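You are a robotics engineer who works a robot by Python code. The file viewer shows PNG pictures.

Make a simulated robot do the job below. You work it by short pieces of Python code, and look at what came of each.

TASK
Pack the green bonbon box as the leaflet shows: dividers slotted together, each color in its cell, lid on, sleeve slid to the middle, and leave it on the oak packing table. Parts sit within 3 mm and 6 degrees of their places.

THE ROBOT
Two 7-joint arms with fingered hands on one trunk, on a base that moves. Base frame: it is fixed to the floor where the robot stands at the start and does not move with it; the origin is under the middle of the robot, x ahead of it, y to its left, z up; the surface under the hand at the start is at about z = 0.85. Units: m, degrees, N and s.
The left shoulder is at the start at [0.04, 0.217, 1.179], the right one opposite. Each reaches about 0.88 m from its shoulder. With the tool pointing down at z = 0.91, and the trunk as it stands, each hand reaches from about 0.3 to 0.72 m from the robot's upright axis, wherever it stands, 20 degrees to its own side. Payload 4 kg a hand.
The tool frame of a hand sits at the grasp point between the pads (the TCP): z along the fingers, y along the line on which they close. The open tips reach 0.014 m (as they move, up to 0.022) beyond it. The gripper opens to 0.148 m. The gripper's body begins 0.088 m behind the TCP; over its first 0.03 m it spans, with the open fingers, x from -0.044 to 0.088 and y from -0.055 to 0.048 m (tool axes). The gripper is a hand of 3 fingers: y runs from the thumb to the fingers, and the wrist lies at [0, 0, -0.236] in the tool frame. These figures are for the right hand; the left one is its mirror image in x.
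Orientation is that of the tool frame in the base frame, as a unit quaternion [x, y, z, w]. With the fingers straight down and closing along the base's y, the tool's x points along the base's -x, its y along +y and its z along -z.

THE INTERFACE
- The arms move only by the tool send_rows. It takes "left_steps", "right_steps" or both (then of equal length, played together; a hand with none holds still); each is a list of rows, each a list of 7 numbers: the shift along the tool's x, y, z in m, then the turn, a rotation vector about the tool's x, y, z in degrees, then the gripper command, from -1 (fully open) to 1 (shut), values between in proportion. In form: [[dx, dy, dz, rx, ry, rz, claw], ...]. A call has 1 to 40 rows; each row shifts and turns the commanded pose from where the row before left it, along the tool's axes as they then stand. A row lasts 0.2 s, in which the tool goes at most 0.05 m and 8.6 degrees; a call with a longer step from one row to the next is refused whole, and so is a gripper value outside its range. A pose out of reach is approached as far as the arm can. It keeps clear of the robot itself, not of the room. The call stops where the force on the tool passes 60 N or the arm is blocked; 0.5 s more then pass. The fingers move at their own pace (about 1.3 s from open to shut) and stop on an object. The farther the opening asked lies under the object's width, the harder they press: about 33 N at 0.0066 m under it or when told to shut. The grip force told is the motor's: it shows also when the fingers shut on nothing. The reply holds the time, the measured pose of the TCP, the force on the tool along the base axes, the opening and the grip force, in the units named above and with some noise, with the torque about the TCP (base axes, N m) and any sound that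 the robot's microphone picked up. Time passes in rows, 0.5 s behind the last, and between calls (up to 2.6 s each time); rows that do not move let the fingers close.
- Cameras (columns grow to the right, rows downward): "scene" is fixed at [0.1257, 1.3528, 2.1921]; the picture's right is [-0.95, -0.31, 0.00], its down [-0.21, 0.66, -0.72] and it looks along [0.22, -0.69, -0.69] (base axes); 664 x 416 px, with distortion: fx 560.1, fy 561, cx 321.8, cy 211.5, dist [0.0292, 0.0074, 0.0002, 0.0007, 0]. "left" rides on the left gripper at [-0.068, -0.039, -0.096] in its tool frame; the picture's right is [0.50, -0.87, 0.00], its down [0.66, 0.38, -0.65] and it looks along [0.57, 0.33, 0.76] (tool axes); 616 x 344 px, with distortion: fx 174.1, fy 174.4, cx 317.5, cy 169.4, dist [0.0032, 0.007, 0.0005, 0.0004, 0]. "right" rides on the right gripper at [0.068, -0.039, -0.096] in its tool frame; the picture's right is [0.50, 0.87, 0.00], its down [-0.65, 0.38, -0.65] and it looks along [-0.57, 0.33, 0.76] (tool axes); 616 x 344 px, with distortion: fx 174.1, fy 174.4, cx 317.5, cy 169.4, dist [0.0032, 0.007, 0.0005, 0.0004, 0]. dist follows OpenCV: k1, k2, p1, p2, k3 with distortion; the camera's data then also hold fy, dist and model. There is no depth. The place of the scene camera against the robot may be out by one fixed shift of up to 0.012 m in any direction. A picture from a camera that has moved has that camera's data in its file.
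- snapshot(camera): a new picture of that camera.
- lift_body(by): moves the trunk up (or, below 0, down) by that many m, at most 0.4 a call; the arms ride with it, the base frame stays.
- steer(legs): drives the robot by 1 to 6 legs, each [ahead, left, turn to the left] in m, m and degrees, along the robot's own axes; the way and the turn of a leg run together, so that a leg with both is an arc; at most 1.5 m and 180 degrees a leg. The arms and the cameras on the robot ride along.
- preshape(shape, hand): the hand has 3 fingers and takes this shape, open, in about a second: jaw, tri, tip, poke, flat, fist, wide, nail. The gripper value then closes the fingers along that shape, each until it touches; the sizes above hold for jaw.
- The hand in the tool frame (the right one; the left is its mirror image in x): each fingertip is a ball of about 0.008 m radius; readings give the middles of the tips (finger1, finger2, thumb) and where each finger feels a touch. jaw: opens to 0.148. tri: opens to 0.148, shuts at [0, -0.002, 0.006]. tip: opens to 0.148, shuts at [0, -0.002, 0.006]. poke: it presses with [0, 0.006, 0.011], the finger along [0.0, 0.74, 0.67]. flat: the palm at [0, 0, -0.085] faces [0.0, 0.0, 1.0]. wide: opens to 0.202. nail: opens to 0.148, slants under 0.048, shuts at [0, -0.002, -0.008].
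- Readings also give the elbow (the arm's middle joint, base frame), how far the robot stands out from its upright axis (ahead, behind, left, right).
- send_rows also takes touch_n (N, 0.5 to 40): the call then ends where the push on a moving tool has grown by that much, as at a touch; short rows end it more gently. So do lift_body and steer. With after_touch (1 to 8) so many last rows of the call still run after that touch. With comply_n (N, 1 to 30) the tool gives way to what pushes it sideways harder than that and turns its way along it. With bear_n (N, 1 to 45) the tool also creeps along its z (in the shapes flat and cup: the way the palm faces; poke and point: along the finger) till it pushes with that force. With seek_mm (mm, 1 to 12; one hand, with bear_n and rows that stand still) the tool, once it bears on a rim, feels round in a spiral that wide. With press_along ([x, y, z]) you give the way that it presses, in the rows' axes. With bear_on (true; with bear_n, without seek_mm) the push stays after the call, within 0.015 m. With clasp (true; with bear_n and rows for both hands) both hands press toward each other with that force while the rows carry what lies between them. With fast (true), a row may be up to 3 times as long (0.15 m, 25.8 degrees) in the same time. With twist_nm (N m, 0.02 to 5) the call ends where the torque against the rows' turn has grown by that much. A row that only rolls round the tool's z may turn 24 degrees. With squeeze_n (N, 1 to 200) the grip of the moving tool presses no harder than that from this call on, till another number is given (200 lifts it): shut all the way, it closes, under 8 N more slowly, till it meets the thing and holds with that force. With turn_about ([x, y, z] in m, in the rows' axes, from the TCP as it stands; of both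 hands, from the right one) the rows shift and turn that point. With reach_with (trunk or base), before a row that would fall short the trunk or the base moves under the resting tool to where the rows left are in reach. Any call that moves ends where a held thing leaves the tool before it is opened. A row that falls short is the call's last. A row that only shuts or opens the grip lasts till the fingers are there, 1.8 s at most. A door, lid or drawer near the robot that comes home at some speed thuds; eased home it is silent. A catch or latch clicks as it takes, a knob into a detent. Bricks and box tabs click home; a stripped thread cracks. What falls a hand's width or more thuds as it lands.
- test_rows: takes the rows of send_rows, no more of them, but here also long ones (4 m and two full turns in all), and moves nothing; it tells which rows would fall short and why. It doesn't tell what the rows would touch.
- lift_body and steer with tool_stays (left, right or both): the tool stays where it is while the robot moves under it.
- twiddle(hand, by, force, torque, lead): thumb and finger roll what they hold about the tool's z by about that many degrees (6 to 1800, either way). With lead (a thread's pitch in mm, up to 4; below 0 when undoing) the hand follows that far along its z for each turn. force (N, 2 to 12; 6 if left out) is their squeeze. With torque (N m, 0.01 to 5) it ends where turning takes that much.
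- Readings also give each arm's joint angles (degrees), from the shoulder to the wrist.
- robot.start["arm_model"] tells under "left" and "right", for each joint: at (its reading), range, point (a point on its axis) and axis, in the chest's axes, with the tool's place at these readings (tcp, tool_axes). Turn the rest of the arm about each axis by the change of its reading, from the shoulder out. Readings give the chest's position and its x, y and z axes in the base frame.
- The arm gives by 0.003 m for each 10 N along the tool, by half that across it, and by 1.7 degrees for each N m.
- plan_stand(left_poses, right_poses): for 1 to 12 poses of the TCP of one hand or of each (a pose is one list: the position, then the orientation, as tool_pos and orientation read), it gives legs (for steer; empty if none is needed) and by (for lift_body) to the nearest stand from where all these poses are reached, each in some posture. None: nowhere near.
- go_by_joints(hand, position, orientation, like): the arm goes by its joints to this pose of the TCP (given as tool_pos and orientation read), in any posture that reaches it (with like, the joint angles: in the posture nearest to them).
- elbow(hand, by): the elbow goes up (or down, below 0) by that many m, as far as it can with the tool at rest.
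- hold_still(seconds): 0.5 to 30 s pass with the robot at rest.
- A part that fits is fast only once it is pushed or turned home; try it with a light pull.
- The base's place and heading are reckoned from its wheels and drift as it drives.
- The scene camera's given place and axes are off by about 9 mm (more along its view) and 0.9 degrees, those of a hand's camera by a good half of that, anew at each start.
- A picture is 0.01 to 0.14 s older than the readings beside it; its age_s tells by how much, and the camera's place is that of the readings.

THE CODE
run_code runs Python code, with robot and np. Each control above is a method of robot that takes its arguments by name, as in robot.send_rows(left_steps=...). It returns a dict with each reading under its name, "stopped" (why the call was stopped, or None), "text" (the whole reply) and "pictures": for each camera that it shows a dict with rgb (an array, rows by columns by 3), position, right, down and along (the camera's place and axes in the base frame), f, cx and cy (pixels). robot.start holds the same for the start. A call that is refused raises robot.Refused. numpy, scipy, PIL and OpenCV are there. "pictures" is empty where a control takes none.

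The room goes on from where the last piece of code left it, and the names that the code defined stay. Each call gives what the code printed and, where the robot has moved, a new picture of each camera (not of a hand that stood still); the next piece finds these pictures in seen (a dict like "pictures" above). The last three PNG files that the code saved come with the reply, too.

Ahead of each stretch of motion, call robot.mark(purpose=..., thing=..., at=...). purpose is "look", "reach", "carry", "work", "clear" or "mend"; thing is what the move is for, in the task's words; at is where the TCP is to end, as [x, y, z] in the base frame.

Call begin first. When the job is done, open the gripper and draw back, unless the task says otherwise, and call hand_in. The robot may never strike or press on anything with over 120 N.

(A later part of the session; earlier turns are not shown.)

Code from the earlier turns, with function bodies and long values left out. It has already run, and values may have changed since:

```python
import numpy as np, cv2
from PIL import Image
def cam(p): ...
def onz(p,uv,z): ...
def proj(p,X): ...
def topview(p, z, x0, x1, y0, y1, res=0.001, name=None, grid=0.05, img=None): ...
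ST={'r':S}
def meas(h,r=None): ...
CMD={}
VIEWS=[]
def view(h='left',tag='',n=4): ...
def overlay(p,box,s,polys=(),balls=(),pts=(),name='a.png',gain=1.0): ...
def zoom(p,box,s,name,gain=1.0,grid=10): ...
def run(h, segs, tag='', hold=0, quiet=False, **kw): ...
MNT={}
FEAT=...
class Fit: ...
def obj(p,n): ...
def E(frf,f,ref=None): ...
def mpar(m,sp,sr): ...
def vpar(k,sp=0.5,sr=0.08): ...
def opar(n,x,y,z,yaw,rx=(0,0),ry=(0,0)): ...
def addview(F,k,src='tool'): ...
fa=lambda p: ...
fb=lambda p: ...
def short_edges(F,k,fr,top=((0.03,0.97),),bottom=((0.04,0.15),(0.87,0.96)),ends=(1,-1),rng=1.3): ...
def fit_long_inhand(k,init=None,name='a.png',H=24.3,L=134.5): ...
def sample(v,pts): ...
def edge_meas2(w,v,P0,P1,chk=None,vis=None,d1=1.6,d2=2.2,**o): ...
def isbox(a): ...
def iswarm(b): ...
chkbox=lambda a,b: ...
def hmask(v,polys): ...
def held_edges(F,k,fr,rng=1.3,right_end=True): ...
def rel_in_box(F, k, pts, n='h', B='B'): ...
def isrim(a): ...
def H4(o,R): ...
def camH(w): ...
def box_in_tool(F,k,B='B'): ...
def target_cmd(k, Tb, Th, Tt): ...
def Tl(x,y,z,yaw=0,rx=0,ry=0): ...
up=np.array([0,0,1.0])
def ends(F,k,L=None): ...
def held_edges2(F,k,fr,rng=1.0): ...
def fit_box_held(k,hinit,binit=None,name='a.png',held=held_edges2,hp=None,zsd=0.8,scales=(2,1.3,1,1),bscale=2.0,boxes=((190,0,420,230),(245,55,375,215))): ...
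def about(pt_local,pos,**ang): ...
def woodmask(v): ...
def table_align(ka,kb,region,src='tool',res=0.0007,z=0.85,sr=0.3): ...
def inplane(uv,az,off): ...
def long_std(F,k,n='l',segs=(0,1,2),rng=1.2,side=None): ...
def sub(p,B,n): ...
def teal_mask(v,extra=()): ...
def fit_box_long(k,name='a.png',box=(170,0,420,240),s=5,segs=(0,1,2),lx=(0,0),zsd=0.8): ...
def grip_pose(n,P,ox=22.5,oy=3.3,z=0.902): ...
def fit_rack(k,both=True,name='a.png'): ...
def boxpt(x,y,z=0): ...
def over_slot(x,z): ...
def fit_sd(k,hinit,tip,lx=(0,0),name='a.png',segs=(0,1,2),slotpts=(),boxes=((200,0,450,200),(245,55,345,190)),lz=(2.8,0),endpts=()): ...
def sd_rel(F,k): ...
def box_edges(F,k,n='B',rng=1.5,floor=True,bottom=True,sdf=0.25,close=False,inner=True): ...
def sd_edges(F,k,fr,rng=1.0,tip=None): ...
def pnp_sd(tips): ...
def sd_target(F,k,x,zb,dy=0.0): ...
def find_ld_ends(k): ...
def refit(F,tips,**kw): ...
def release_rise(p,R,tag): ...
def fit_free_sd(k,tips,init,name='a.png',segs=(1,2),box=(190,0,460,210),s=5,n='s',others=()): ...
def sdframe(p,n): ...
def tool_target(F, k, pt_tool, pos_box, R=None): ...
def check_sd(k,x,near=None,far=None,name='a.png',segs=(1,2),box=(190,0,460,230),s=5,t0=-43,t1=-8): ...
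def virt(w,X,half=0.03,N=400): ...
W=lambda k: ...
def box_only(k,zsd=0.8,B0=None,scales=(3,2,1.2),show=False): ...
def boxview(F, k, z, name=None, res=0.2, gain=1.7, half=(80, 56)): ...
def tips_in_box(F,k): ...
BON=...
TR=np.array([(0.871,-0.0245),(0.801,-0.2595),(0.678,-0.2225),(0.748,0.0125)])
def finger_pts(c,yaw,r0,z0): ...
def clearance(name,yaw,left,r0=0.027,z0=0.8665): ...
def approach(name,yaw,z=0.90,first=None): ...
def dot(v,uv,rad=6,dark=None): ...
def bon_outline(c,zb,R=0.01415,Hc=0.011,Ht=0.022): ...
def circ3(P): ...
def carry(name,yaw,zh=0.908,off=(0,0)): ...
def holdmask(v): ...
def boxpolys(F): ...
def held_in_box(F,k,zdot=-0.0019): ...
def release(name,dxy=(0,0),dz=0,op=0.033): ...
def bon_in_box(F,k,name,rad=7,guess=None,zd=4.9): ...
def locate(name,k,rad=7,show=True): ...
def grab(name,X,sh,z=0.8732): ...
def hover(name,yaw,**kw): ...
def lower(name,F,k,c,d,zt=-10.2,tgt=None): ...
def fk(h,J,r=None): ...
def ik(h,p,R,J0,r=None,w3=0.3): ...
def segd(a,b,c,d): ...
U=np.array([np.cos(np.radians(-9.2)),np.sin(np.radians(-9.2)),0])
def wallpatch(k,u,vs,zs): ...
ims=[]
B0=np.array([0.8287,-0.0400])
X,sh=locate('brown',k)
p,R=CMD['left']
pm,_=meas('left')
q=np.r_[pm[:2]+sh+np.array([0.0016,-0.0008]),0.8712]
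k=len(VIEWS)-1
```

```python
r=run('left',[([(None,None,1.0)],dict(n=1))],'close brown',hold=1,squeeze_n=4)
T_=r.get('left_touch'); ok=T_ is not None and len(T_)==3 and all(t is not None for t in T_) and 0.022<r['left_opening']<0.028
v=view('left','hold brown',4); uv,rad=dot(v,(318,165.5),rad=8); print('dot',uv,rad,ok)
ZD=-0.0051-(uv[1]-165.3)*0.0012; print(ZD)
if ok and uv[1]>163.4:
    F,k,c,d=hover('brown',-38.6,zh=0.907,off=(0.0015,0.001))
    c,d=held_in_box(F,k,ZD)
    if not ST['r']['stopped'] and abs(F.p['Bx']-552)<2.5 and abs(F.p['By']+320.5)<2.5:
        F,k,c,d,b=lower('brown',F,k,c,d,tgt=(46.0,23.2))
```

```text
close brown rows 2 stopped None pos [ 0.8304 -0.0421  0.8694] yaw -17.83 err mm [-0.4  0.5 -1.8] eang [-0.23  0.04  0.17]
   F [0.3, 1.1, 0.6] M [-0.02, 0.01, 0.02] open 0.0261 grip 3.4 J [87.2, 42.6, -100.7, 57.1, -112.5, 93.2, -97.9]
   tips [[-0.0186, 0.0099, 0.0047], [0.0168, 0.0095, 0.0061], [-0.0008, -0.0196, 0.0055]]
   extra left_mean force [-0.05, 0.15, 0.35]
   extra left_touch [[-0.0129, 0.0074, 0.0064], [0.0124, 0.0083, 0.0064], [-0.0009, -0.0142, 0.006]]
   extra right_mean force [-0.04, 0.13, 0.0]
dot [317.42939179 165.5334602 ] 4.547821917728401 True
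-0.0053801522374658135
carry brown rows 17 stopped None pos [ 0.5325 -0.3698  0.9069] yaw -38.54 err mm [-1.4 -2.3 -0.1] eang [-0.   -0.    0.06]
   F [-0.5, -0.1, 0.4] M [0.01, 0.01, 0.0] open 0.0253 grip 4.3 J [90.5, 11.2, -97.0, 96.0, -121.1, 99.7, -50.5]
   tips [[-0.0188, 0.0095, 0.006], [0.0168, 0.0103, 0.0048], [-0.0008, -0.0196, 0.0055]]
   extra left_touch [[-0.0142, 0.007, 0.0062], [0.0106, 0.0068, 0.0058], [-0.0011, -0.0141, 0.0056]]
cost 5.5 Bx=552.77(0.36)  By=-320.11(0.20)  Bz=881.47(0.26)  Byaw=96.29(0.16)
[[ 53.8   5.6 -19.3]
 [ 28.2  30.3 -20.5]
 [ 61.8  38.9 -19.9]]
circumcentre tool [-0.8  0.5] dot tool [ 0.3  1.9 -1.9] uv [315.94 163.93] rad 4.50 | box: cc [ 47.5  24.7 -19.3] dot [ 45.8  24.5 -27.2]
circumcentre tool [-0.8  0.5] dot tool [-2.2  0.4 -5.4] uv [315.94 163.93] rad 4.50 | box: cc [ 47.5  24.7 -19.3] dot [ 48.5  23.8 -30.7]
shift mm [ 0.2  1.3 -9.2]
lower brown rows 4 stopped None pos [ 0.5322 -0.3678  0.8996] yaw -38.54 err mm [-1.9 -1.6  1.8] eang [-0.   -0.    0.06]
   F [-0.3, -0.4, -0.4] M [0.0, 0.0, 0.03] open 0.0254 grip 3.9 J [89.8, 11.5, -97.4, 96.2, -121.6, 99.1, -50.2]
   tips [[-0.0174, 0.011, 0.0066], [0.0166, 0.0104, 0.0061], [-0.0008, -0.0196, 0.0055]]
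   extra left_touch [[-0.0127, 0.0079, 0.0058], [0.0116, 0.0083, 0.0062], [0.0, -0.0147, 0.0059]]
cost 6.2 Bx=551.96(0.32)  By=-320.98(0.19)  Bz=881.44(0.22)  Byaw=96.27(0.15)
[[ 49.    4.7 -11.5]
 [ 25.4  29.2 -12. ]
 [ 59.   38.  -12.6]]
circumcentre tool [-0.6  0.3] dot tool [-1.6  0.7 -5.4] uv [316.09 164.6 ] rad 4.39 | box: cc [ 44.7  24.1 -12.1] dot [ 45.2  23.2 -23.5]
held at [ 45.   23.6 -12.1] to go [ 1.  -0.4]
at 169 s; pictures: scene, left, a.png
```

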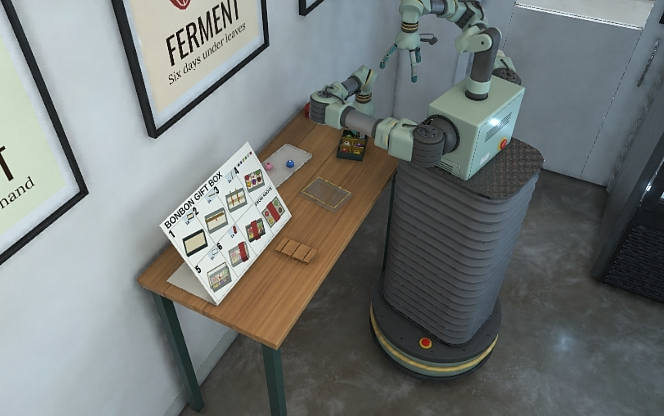

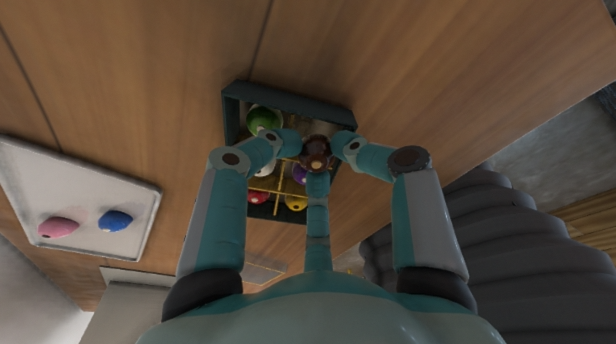

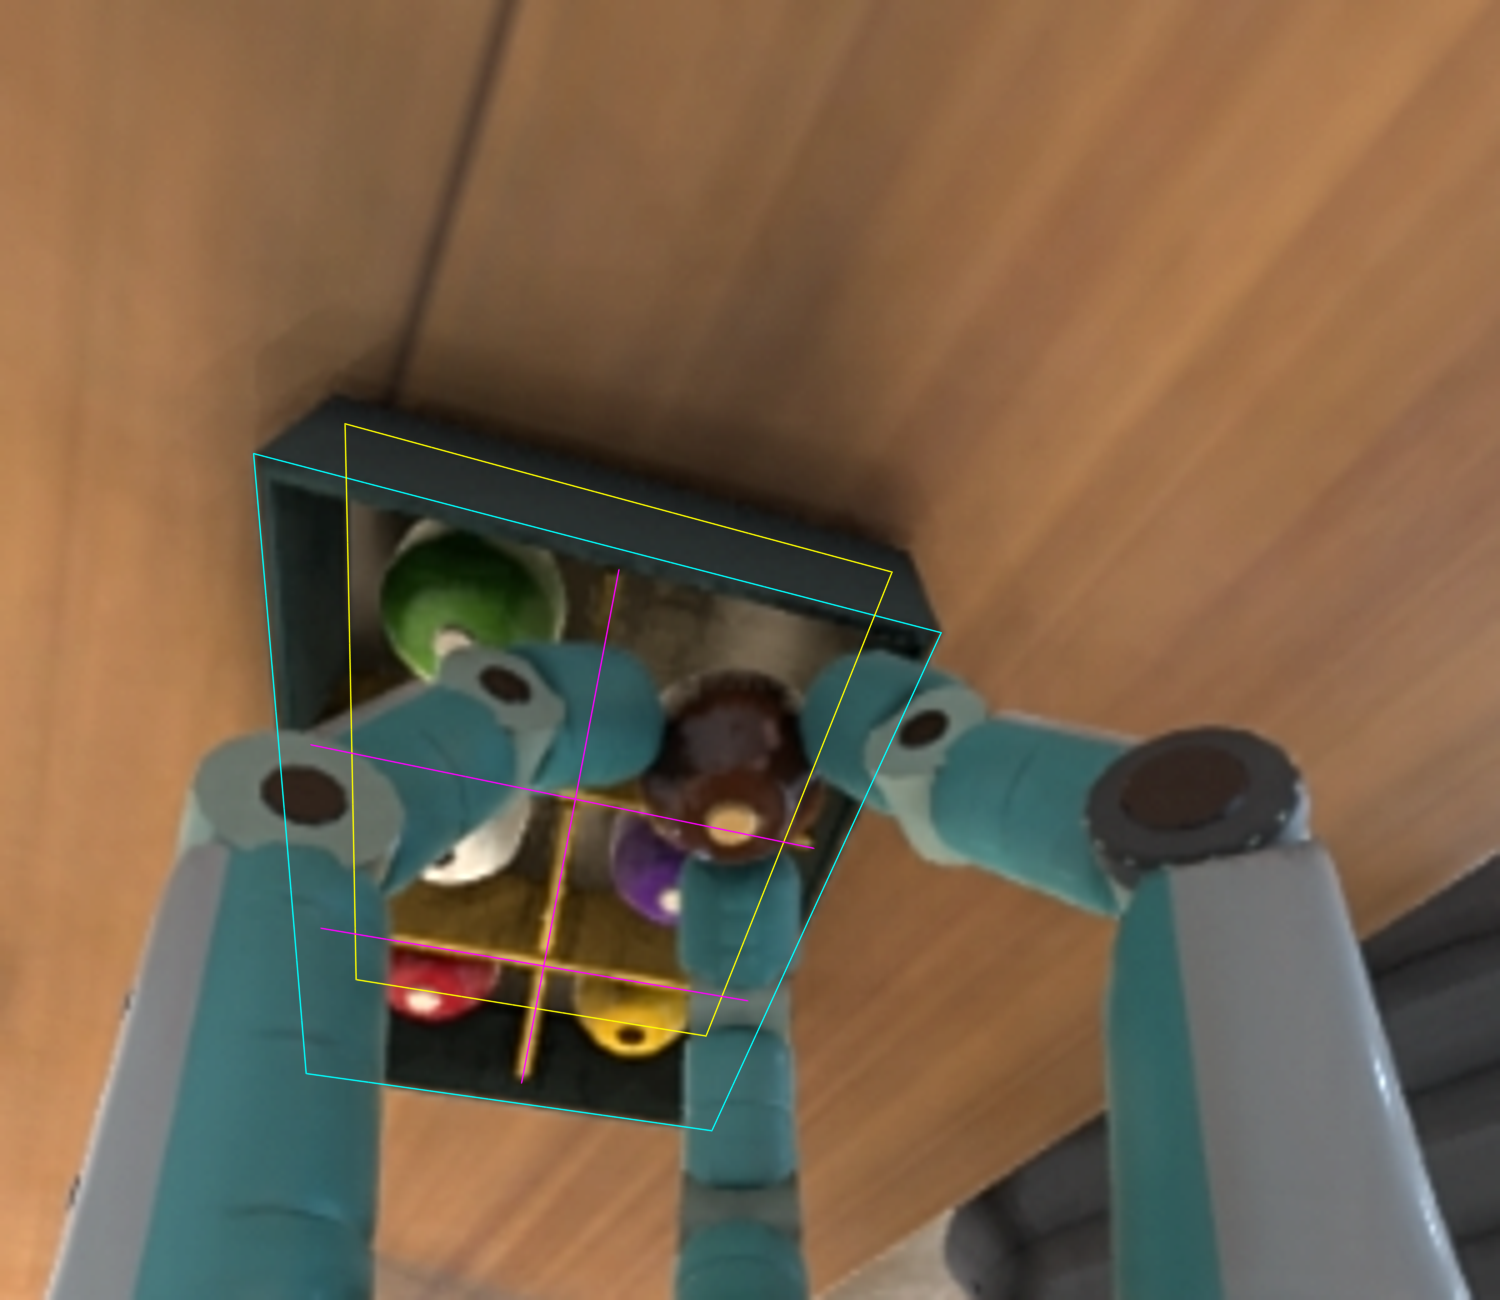

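```python
F,k=release('brown',(1.0,-0.2),dz=1.6,op=0.034)
X,b=bon_in_box(F,k,'brown')
im=overlay(F.views[k][1](F.p),(210,70,390,230),8,polys=bon_outline(X,X[2]-0.022,R=0.0148)[:2]+boxpolys(F),name='a.png',gain=1.9)
```

```text
release brown rows 4 stopped None pos [ 0.5328 -0.3672  0.8963] yaw -38.54 err mm [-1.6 -0.   0.1] eang [-0.   -0.    0.06]
   F [-0.2, -0.2, 0.0] M [-0.04, -0.05, 0.0] open 0.0326 grip 0.2 J [89.6, 11.4, -97.6, 96.1, -121.8, 98.9, -50.2]
   tips [[-0.0228, 0.0127, 0.0067], [0.0211, 0.0127, 0.0048], [-0.0002, -0.025, 0.0063]]
   extra left_mean force [-0.16, -0.25, -0.14]
   extra right_mean force [-0.06, -0.27, 0.09]
cost 5.9 Bx=552.47(0.32)  By=-319.71(0.20)  Bz=880.41(0.24)  Byaw=96.34(0.18)
[[ 52.2  -0.3  -9.2]
 [ 21.2  30.8 -11.1]
 [ 62.9  42.3  -9.6]]
brown uv [316.  143.9] rad 3.97 box [46.6 23. ] off [ 0.4 -0.6]
at 171 s; pictures: scene, left, a.png
```

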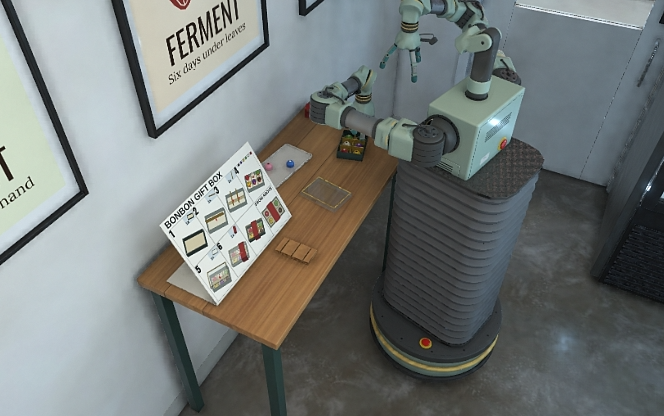

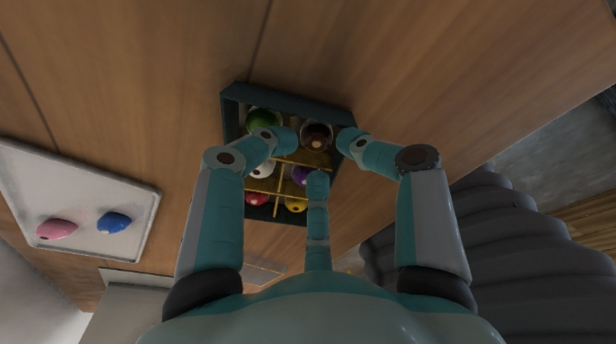

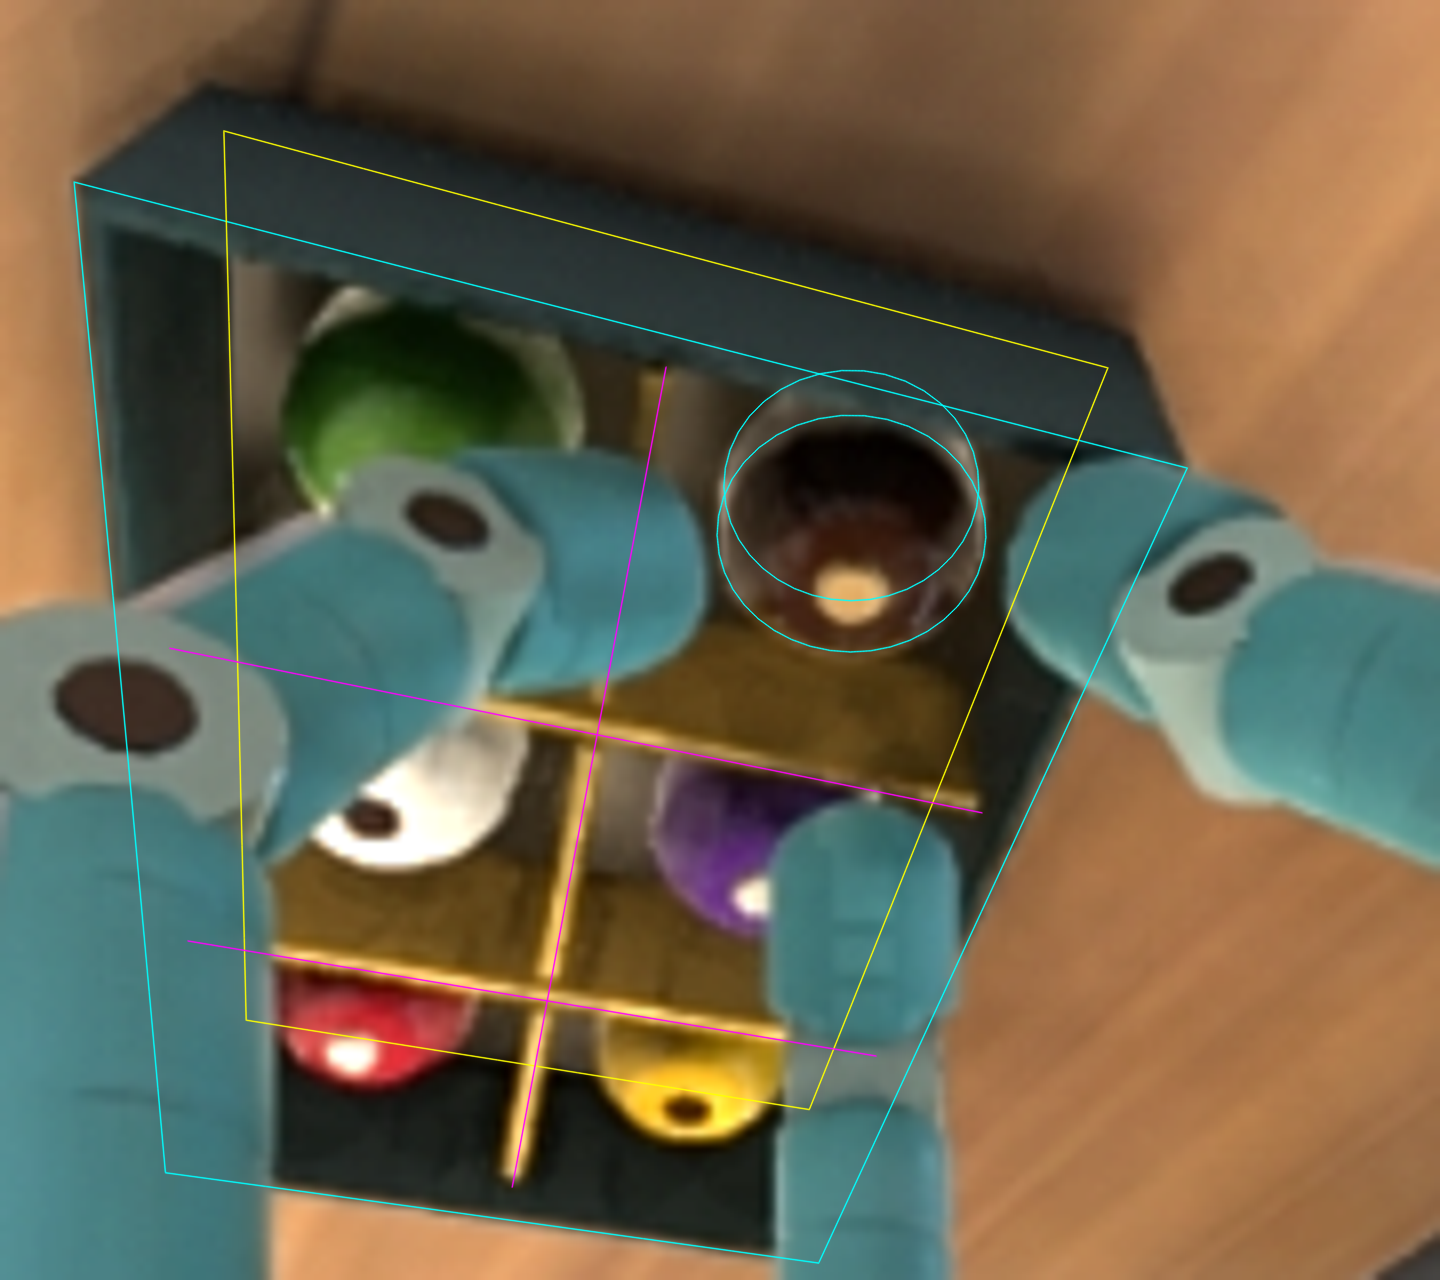

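```python
LC=np.array([0.5635,-0.0306,0.86])
L=[]
for i,v in enumerate(VIEWS):
    if v.get('hand')!='left' or 'tool' not in v: continue
    w=W(i); uv=proj(w,LC)[0]; c=cam(w)[0]
    if -50<uv[0]<666 and 0<uv[1]<344: L.append((i,v['tag'],uv.round(0).tolist(),c.round(3).tolist(),round(float(np.linalg.norm(c-LC)),3)))
for l in L: print(l)
```

```text
(0, 'after drive', [276.0, 144.0], [0.615, -0.246, 1.18], 0.39)
(1, 'way1', [322.0, 103.0], [0.659, -0.012, 1.123], 0.28)
(2, 'way2', [389.0, 190.0], [0.648, 0.214, 1.067], 0.331)
(3, 'above long', [396.0, 248.0], [0.654, 0.305, 1.007], 0.378)
(4, 'rack touch', [401.0, 264.0], [0.657, 0.31, 0.981], 0.373)
(5, 'closed long', [401.0, 263.0], [0.657, 0.312, 0.983], 0.376)
(6, 'lifted long', [392.0, 238.0], [0.656, 0.31, 1.028], 0.391)
(14, 'above short b', [415.0, 240.0], [0.611, 0.293, 1.005], 0.357)
(15, 'closed short b', [419.0, 254.0], [0.614, 0.293, 0.982], 0.349)
(16, 'short b over box', [104.0, 184.0], [0.6, -0.33, 1.016], 0.339)
(17, 'short b at rim', [76.0, 198.0], [0.598, -0.321, 1.009], 0.328)
(18, 'short b in mouth', [73.0, 203.0], [0.598, -0.322, 1.003], 0.327)
(19, 'short b slid', [56.0, 215.0], [0.6, -0.322, 0.987], 0.32)
(20, 'short b released', [86.0, 196.0], [0.601, -0.323, 1.015], 0.333)
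(21, 'over crossing', [100.0, 204.0], [0.616, -0.326, 1.016], 0.338)
(22, 'pressed b', [93.0, 216.0], [0.62, -0.326, 1.001], 0.332)
(23, 'above short a', [441.0, 235.0], [0.575, 0.301, 1.002], 0.361)
(24, 'closed short a', [451.0, 245.0], [0.572, 0.301, 0.984], 0.354)
(25, 'short a over box', [87.0, 197.0], [0.606, -0.374, 1.015], 0.379)
(26, 'short a at rim', [78.0, 203.0], [0.608, -0.371, 1.009], 0.374)
(27, 'short a trim', [76.0, 203.0], [0.607, -0.371, 1.008], 0.374)
(28, 'short a slid', [61.0, 217.0], [0.61, -0.373, 0.99], 0.37)
(29, 'short a released', [81.0, 199.0], [0.608, -0.374, 1.014], 0.379)
(30, 'beside long', [79.0, 219.0], [0.621, -0.367, 0.992], 0.366)
(31, 'nudged', [74.0, 217.0], [0.617, -0.368, 0.991], 0.366)
(32, 'nudged2', [74.0, 216.0], [0.616, -0.368, 0.992], 0.366)
(33, 'above white', [382.0, 240.0], [0.747, -0.264, 1.002], 0.329)
(34, 'around white', [385.0, 256.0], [0.746, -0.265, 0.978], 0.32)
(35, 'hold white', [386.0, 256.0], [0.747, -0.265, 0.976], 0.32)
(36, 'over cell white', [345.0, 258.0], [0.564, -0.399, 1.011], 0.398)
(37, 'in mouth white', [346.0, 263.0], [0.565, -0.399, 1.001], 0.394)
(38, 'released white', [346.0, 264.0], [0.565, -0.398, 1.0], 0.393)
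(39, 'above yellow', [451.0, 234.0], [0.775, -0.286, 1.0], 0.36)
(40, 'hold yellow', [461.0, 251.0], [0.777, -0.291, 0.976], 0.356)
(41, 'over cell yellow', [161.0, 210.0], [0.587, -0.326, 1.011], 0.333)
(42, 'over yellow', [161.0, 210.0], [0.587, -0.326, 1.01], 0.332)
(43, 'over yellow', [157.0, 219.0], [0.591, -0.325, 0.997], 0.326)
(44, 'touch yellow', [156.0, 223.0], [0.593, -0.327, 0.992], 0.325)
(45, 'slid yellow', [153.0, 223.0], [0.589, -0.326, 0.991], 0.324)
(46, 'above green', [540.0, 186.0], [0.773, -0.236, 0.998], 0.324)
(47, 'hold green', [570.0, 203.0], [0.772, -0.235, 0.973], 0.314)
(48, 'over cell green', [346.0, 266.0], [0.567, -0.445, 1.012], 0.442)
(49, 'in mouth green', [348.0, 271.0], [0.568, -0.442, 1.001], 0.435)
(50, 'released green', [348.0, 272.0], [0.569, -0.441, 1.0], 0.434)
(51, 'above purple', [502.0, 176.0], [0.751, -0.181, 0.999], 0.277)
(52, 'hold purple', [524.0, 195.0], [0.75, -0.181, 0.972], 0.265)
(53, 'over cell purple', [244.0, 252.0], [0.558, -0.397, 1.012], 0.397)
(54, 'in mouth purple', [243.0, 260.0], [0.56, -0.398, 0.999], 0.393)
(55, 'released purple', [243.0, 259.0], [0.56, -0.398, 1.0], 0.394)
(56, 'above red', [584.0, 107.0], [0.765, -0.123, 1.001], 0.262)
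(57, 'hold red', [634.0, 118.0], [0.763, -0.121, 0.975], 0.248)
(58, 'over cell red', [411.0, 232.0], [0.52, -0.335, 1.011], 0.343)
(59, 'in mouth red', [414.0, 238.0], [0.519, -0.336, 1.001], 0.339)
(60, 'released red', [414.0, 238.0], [0.52, -0.335, 1.002], 0.339)
(61, 'above brown', [433.0, 233.0], [0.868, -0.095, 1.0], 0.341)
(62, 'around brown', [444.0, 256.0], [0.886, -0.101, 0.973], 0.349)
(63, 'hold brown', [445.0, 256.0], [0.886, -0.101, 0.973], 0.349)
(64, 'over cell brown', [244.0, 263.0], [0.563, -0.445, 1.01], 0.44)
(65, 'in mouth brown', [243.0, 266.0], [0.563, -0.443, 1.003], 0.436)
(66, 'released brown', [242.0, 268.0], [0.564, -0.442, 0.999], 0.434)
at 171 s; pictures: none, as the robot has not moved
```

```python
ims=[virt(W(i),LC,half=0.10,N=600) for i in (1,41,46,51,56,20)]
Image.fromarray(np.vstack([np.hstack(ims[:3]),np.hstack(ims[3:])])).save('a.png')
zoom(VIEWS[1],(250,50,390,160),12,'b.png',1.3)
zoom(VIEWS[51],(430,100,616,230),10,'c.png',1.4)
```

```text
at 171 s; pictures: a.png, b.png, c.png
```

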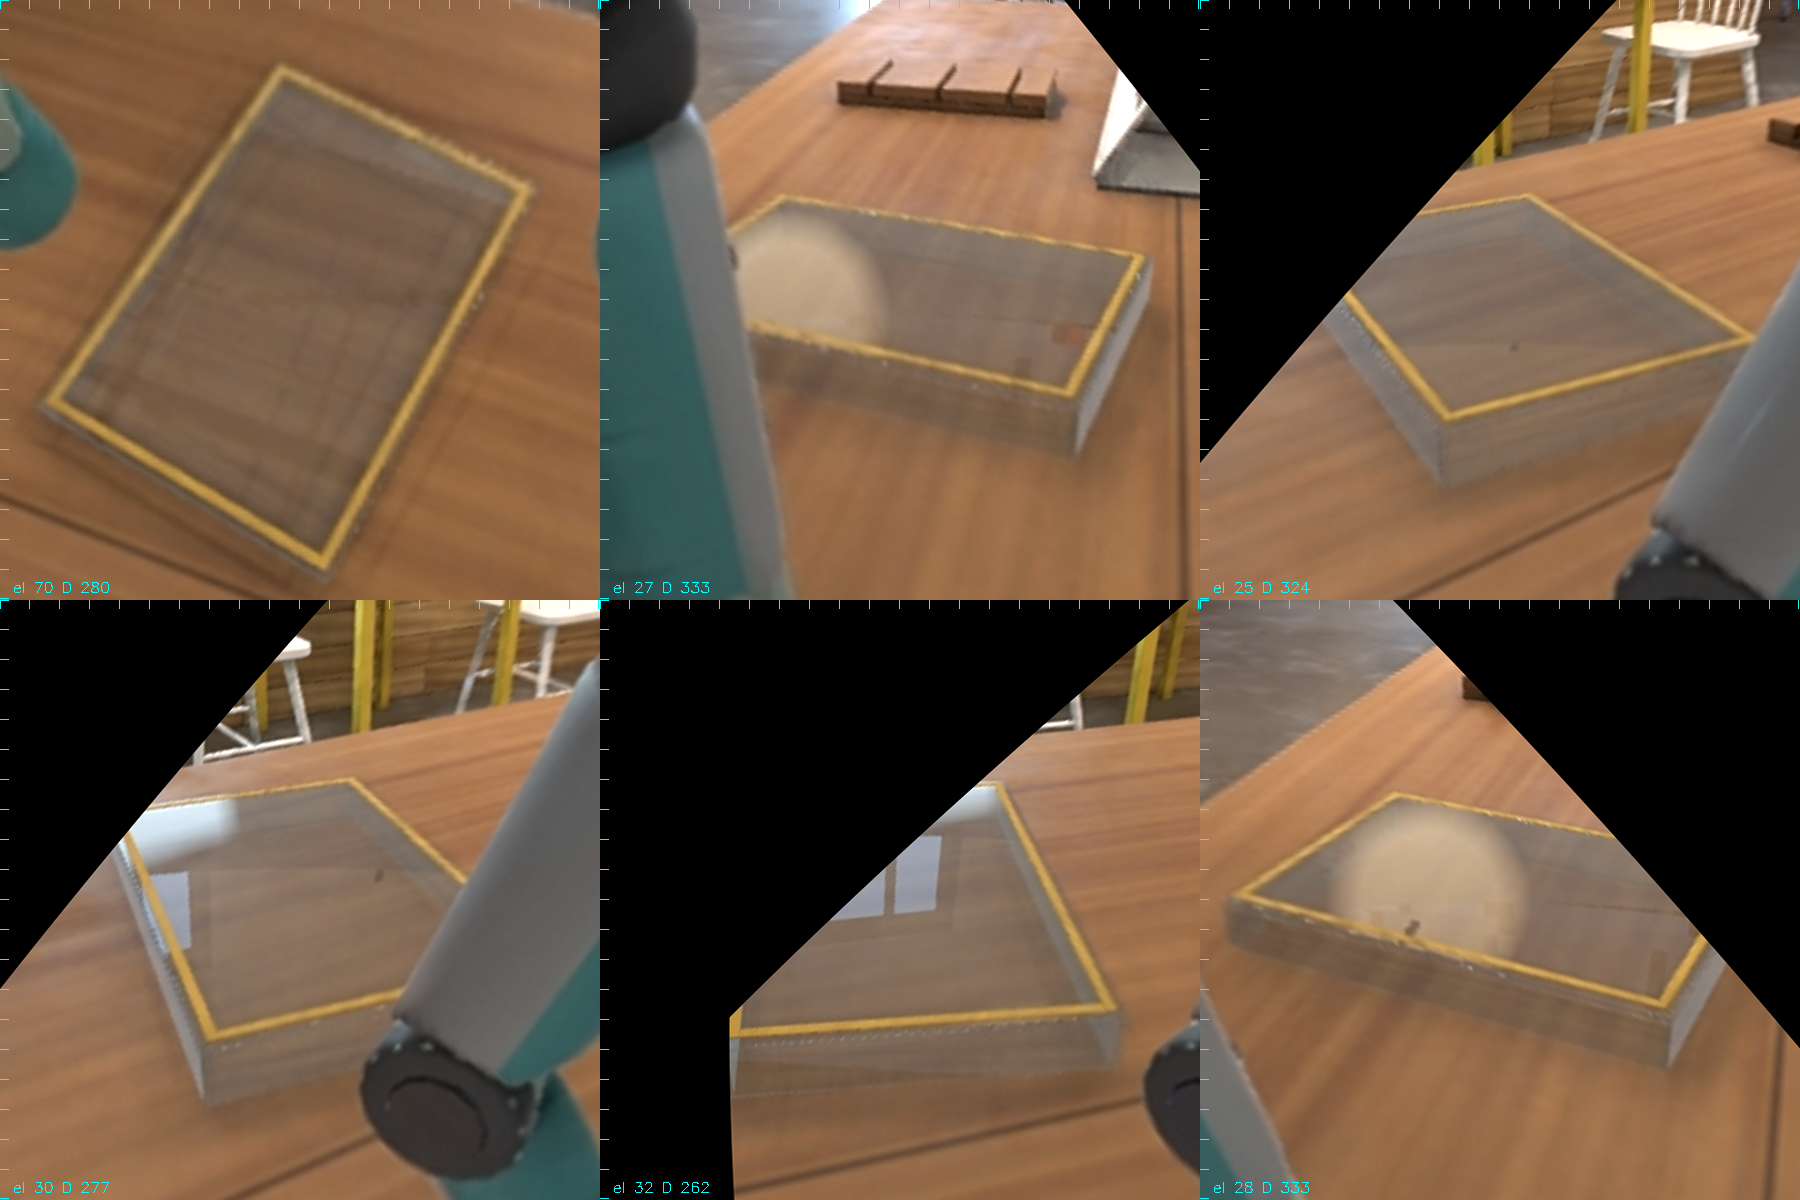

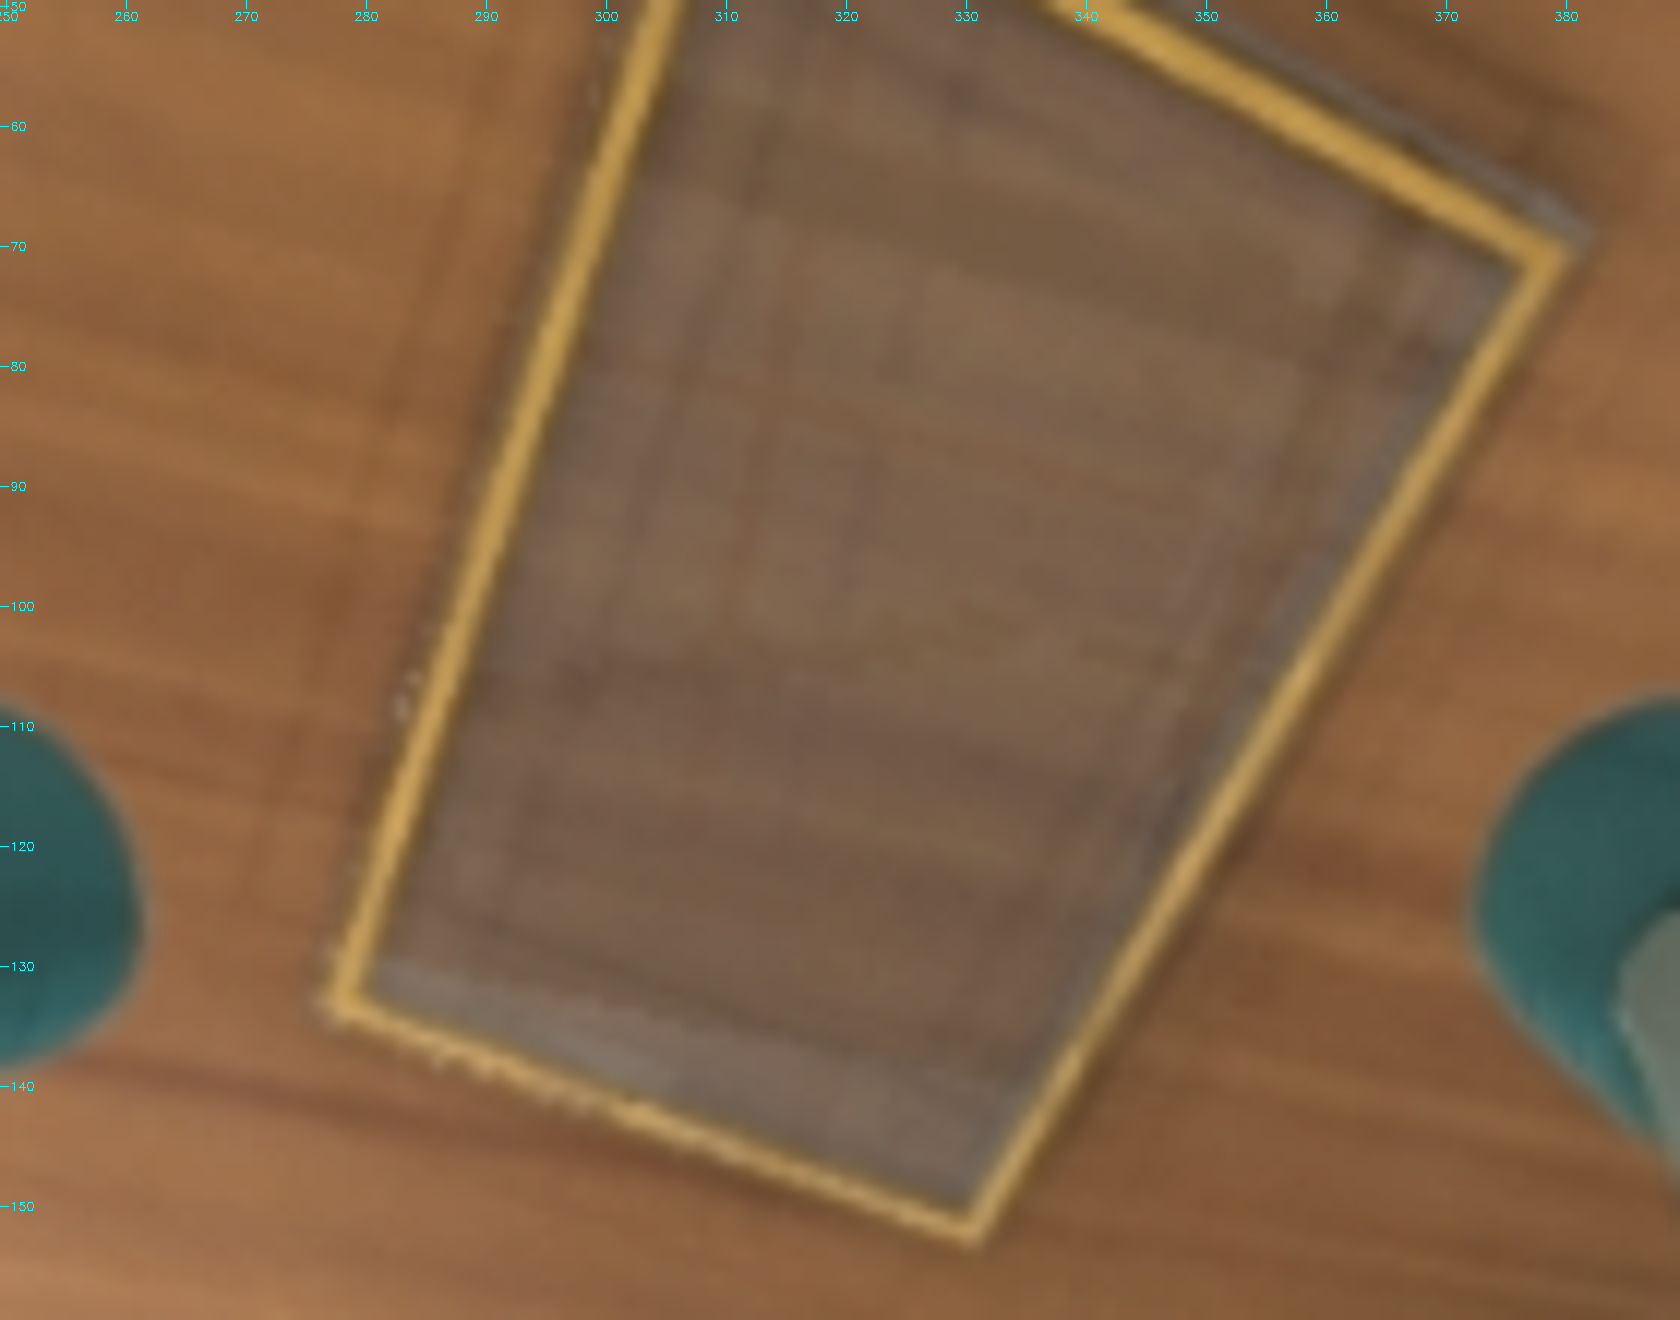

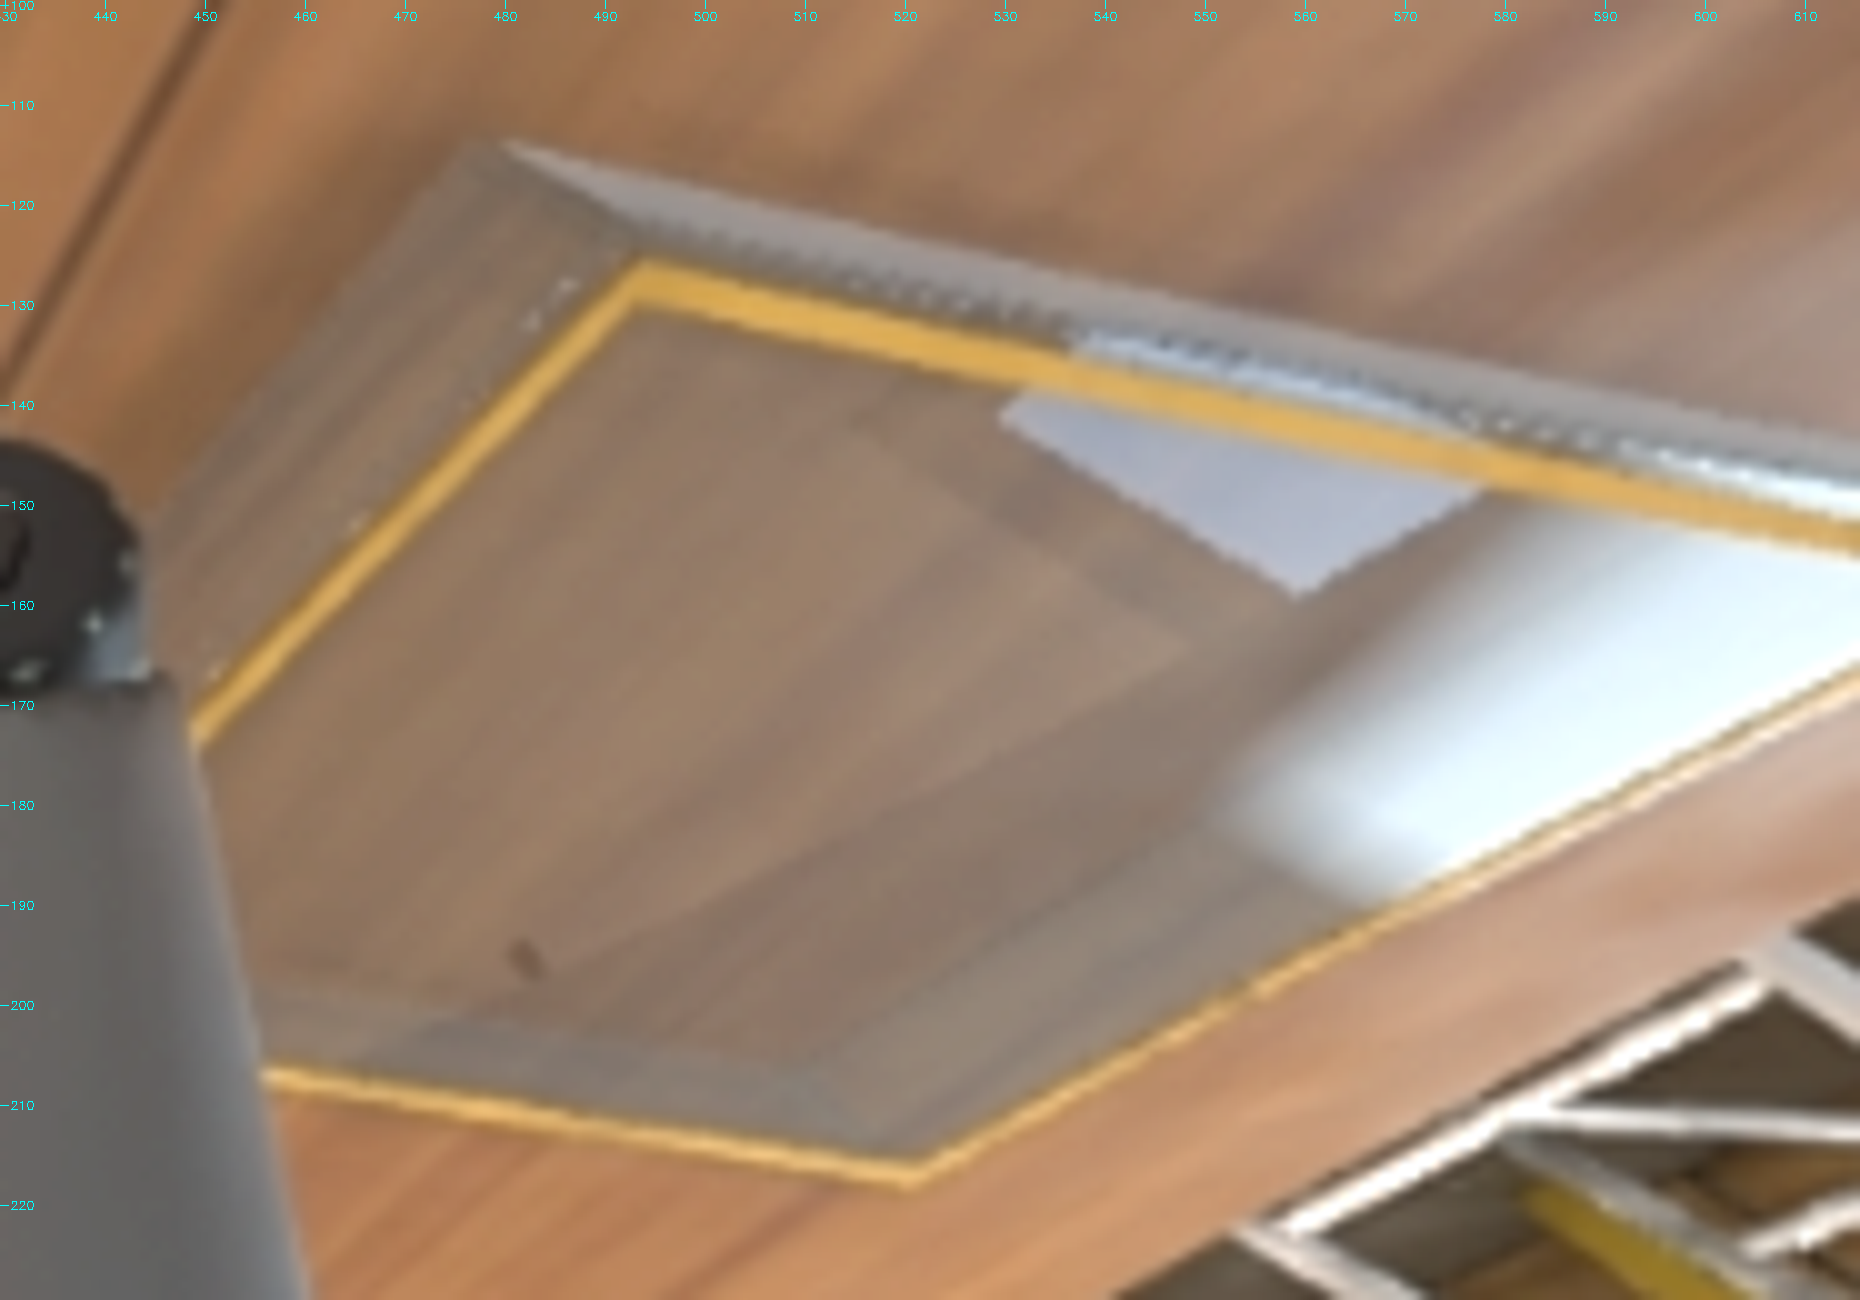

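```python
FEAT['sat']=lambda f:(f[...,0]-f[...,2])/(f[...,0]+f[...,2]+10)*200
isgold=lambda a:((a[:,1]-a[:,2])/(a[:,0]+10)>0.27)&(a[:,1]>0.68*a[:,0])
def trim_edges(F,k,fr,rng=1.3,sides=((0,1),(0,-1),(1,1),(1,-1))):
    for ax,sg in sides:
        for inner in (0,1):
            def seg(p,ax=ax,sg=sg,inner=inner):
                a=p['Lt']/2-inner*p['tt']; b=p['Wt']/2-inner*p['tt']
                return ((sg*a,-b,0),(sg*a,b,0)) if ax==0 else ((-a,sg*b,0),(a,sg*b,0))
            n=np.zeros(3); n[ax]=sg*(1 if inner else -1)
            F.edges.append((k,E(fr,seg,n),dict(feat='yel',pol=1,rng=rng,t0=0.05,t1=0.95)))
```

```text
at 171 s; pictures: none, as the robot has not moved
```

```python
FEAT['G']=lambda f:f[...,1]
FEAT['gold']=lambda f:f[...,1]-0.6*f[...,2]
def trim_edges(F,k,fr,rng=1.3,sides=((0,1),(0,-1),(1,1),(1,-1)),feat='gold',sd=0.15):
    for ax,sg in sides:
        for inner in (0,1):
            def seg(p,ax=ax,sg=sg,inner=inner):
                a=p['Lt']/2+(0.5-inner)*p['tt']; b=p['Wt']/2+(0.5-inner)*p['tt']
                return ((sg*a,-b,0),(sg*a,b,0)) if ax==0 else ((-a,sg*b,0),(a,sg*b,0))
            n=np.zeros(3); n[ax]=sg*(1 if inner else -1)
            F.edges.append((k,E(fr,seg,n),dict(feat=feat,pol=1,rng=rng,t0=0.05,t1=0.95,thr=5,sd=sd)))
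ks=[0,1,2,20,22,33,39,41,45,46,51,56,58,61]
par={**mpar(MNT['tool'],0,0),**opar('L',563.5,-30.6,869,-18.6),'Lt':(139,None),'Wt':(95,None),'tt':(3.2,None)}
for k in ks: par.update(vpar(k,0.6,0.1))
FL=Fit(par)
for k in ks: addview(FL,k); trim_edges(FL,k,lambda p:obj(p,'L'))
FL.solve(scales=(2,1.3,1),only=lambda k:k[0]!='v')
o,RL=obj(FL.p,'L')
ims=[]
for k,box in [(1,(262,20,402,160)),(51,(440,95,616,235)),(41,(55,140,225,260))]:
    ims.append(FL.draw(k,box,8,'abc'[len(ims)]+'.png'))
```

```text
cost 251.2 Lx=563.10(0.35)  Ly=-30.31(0.42)  Lz=867.97(0.40)  Lyaw=-18.70(0.06)  Lt=141.19(0.26)  Wt=96.64(0.17)  tt=3.43(0.04)
at 171 s; pictures: a.png, b.png, c.png
```

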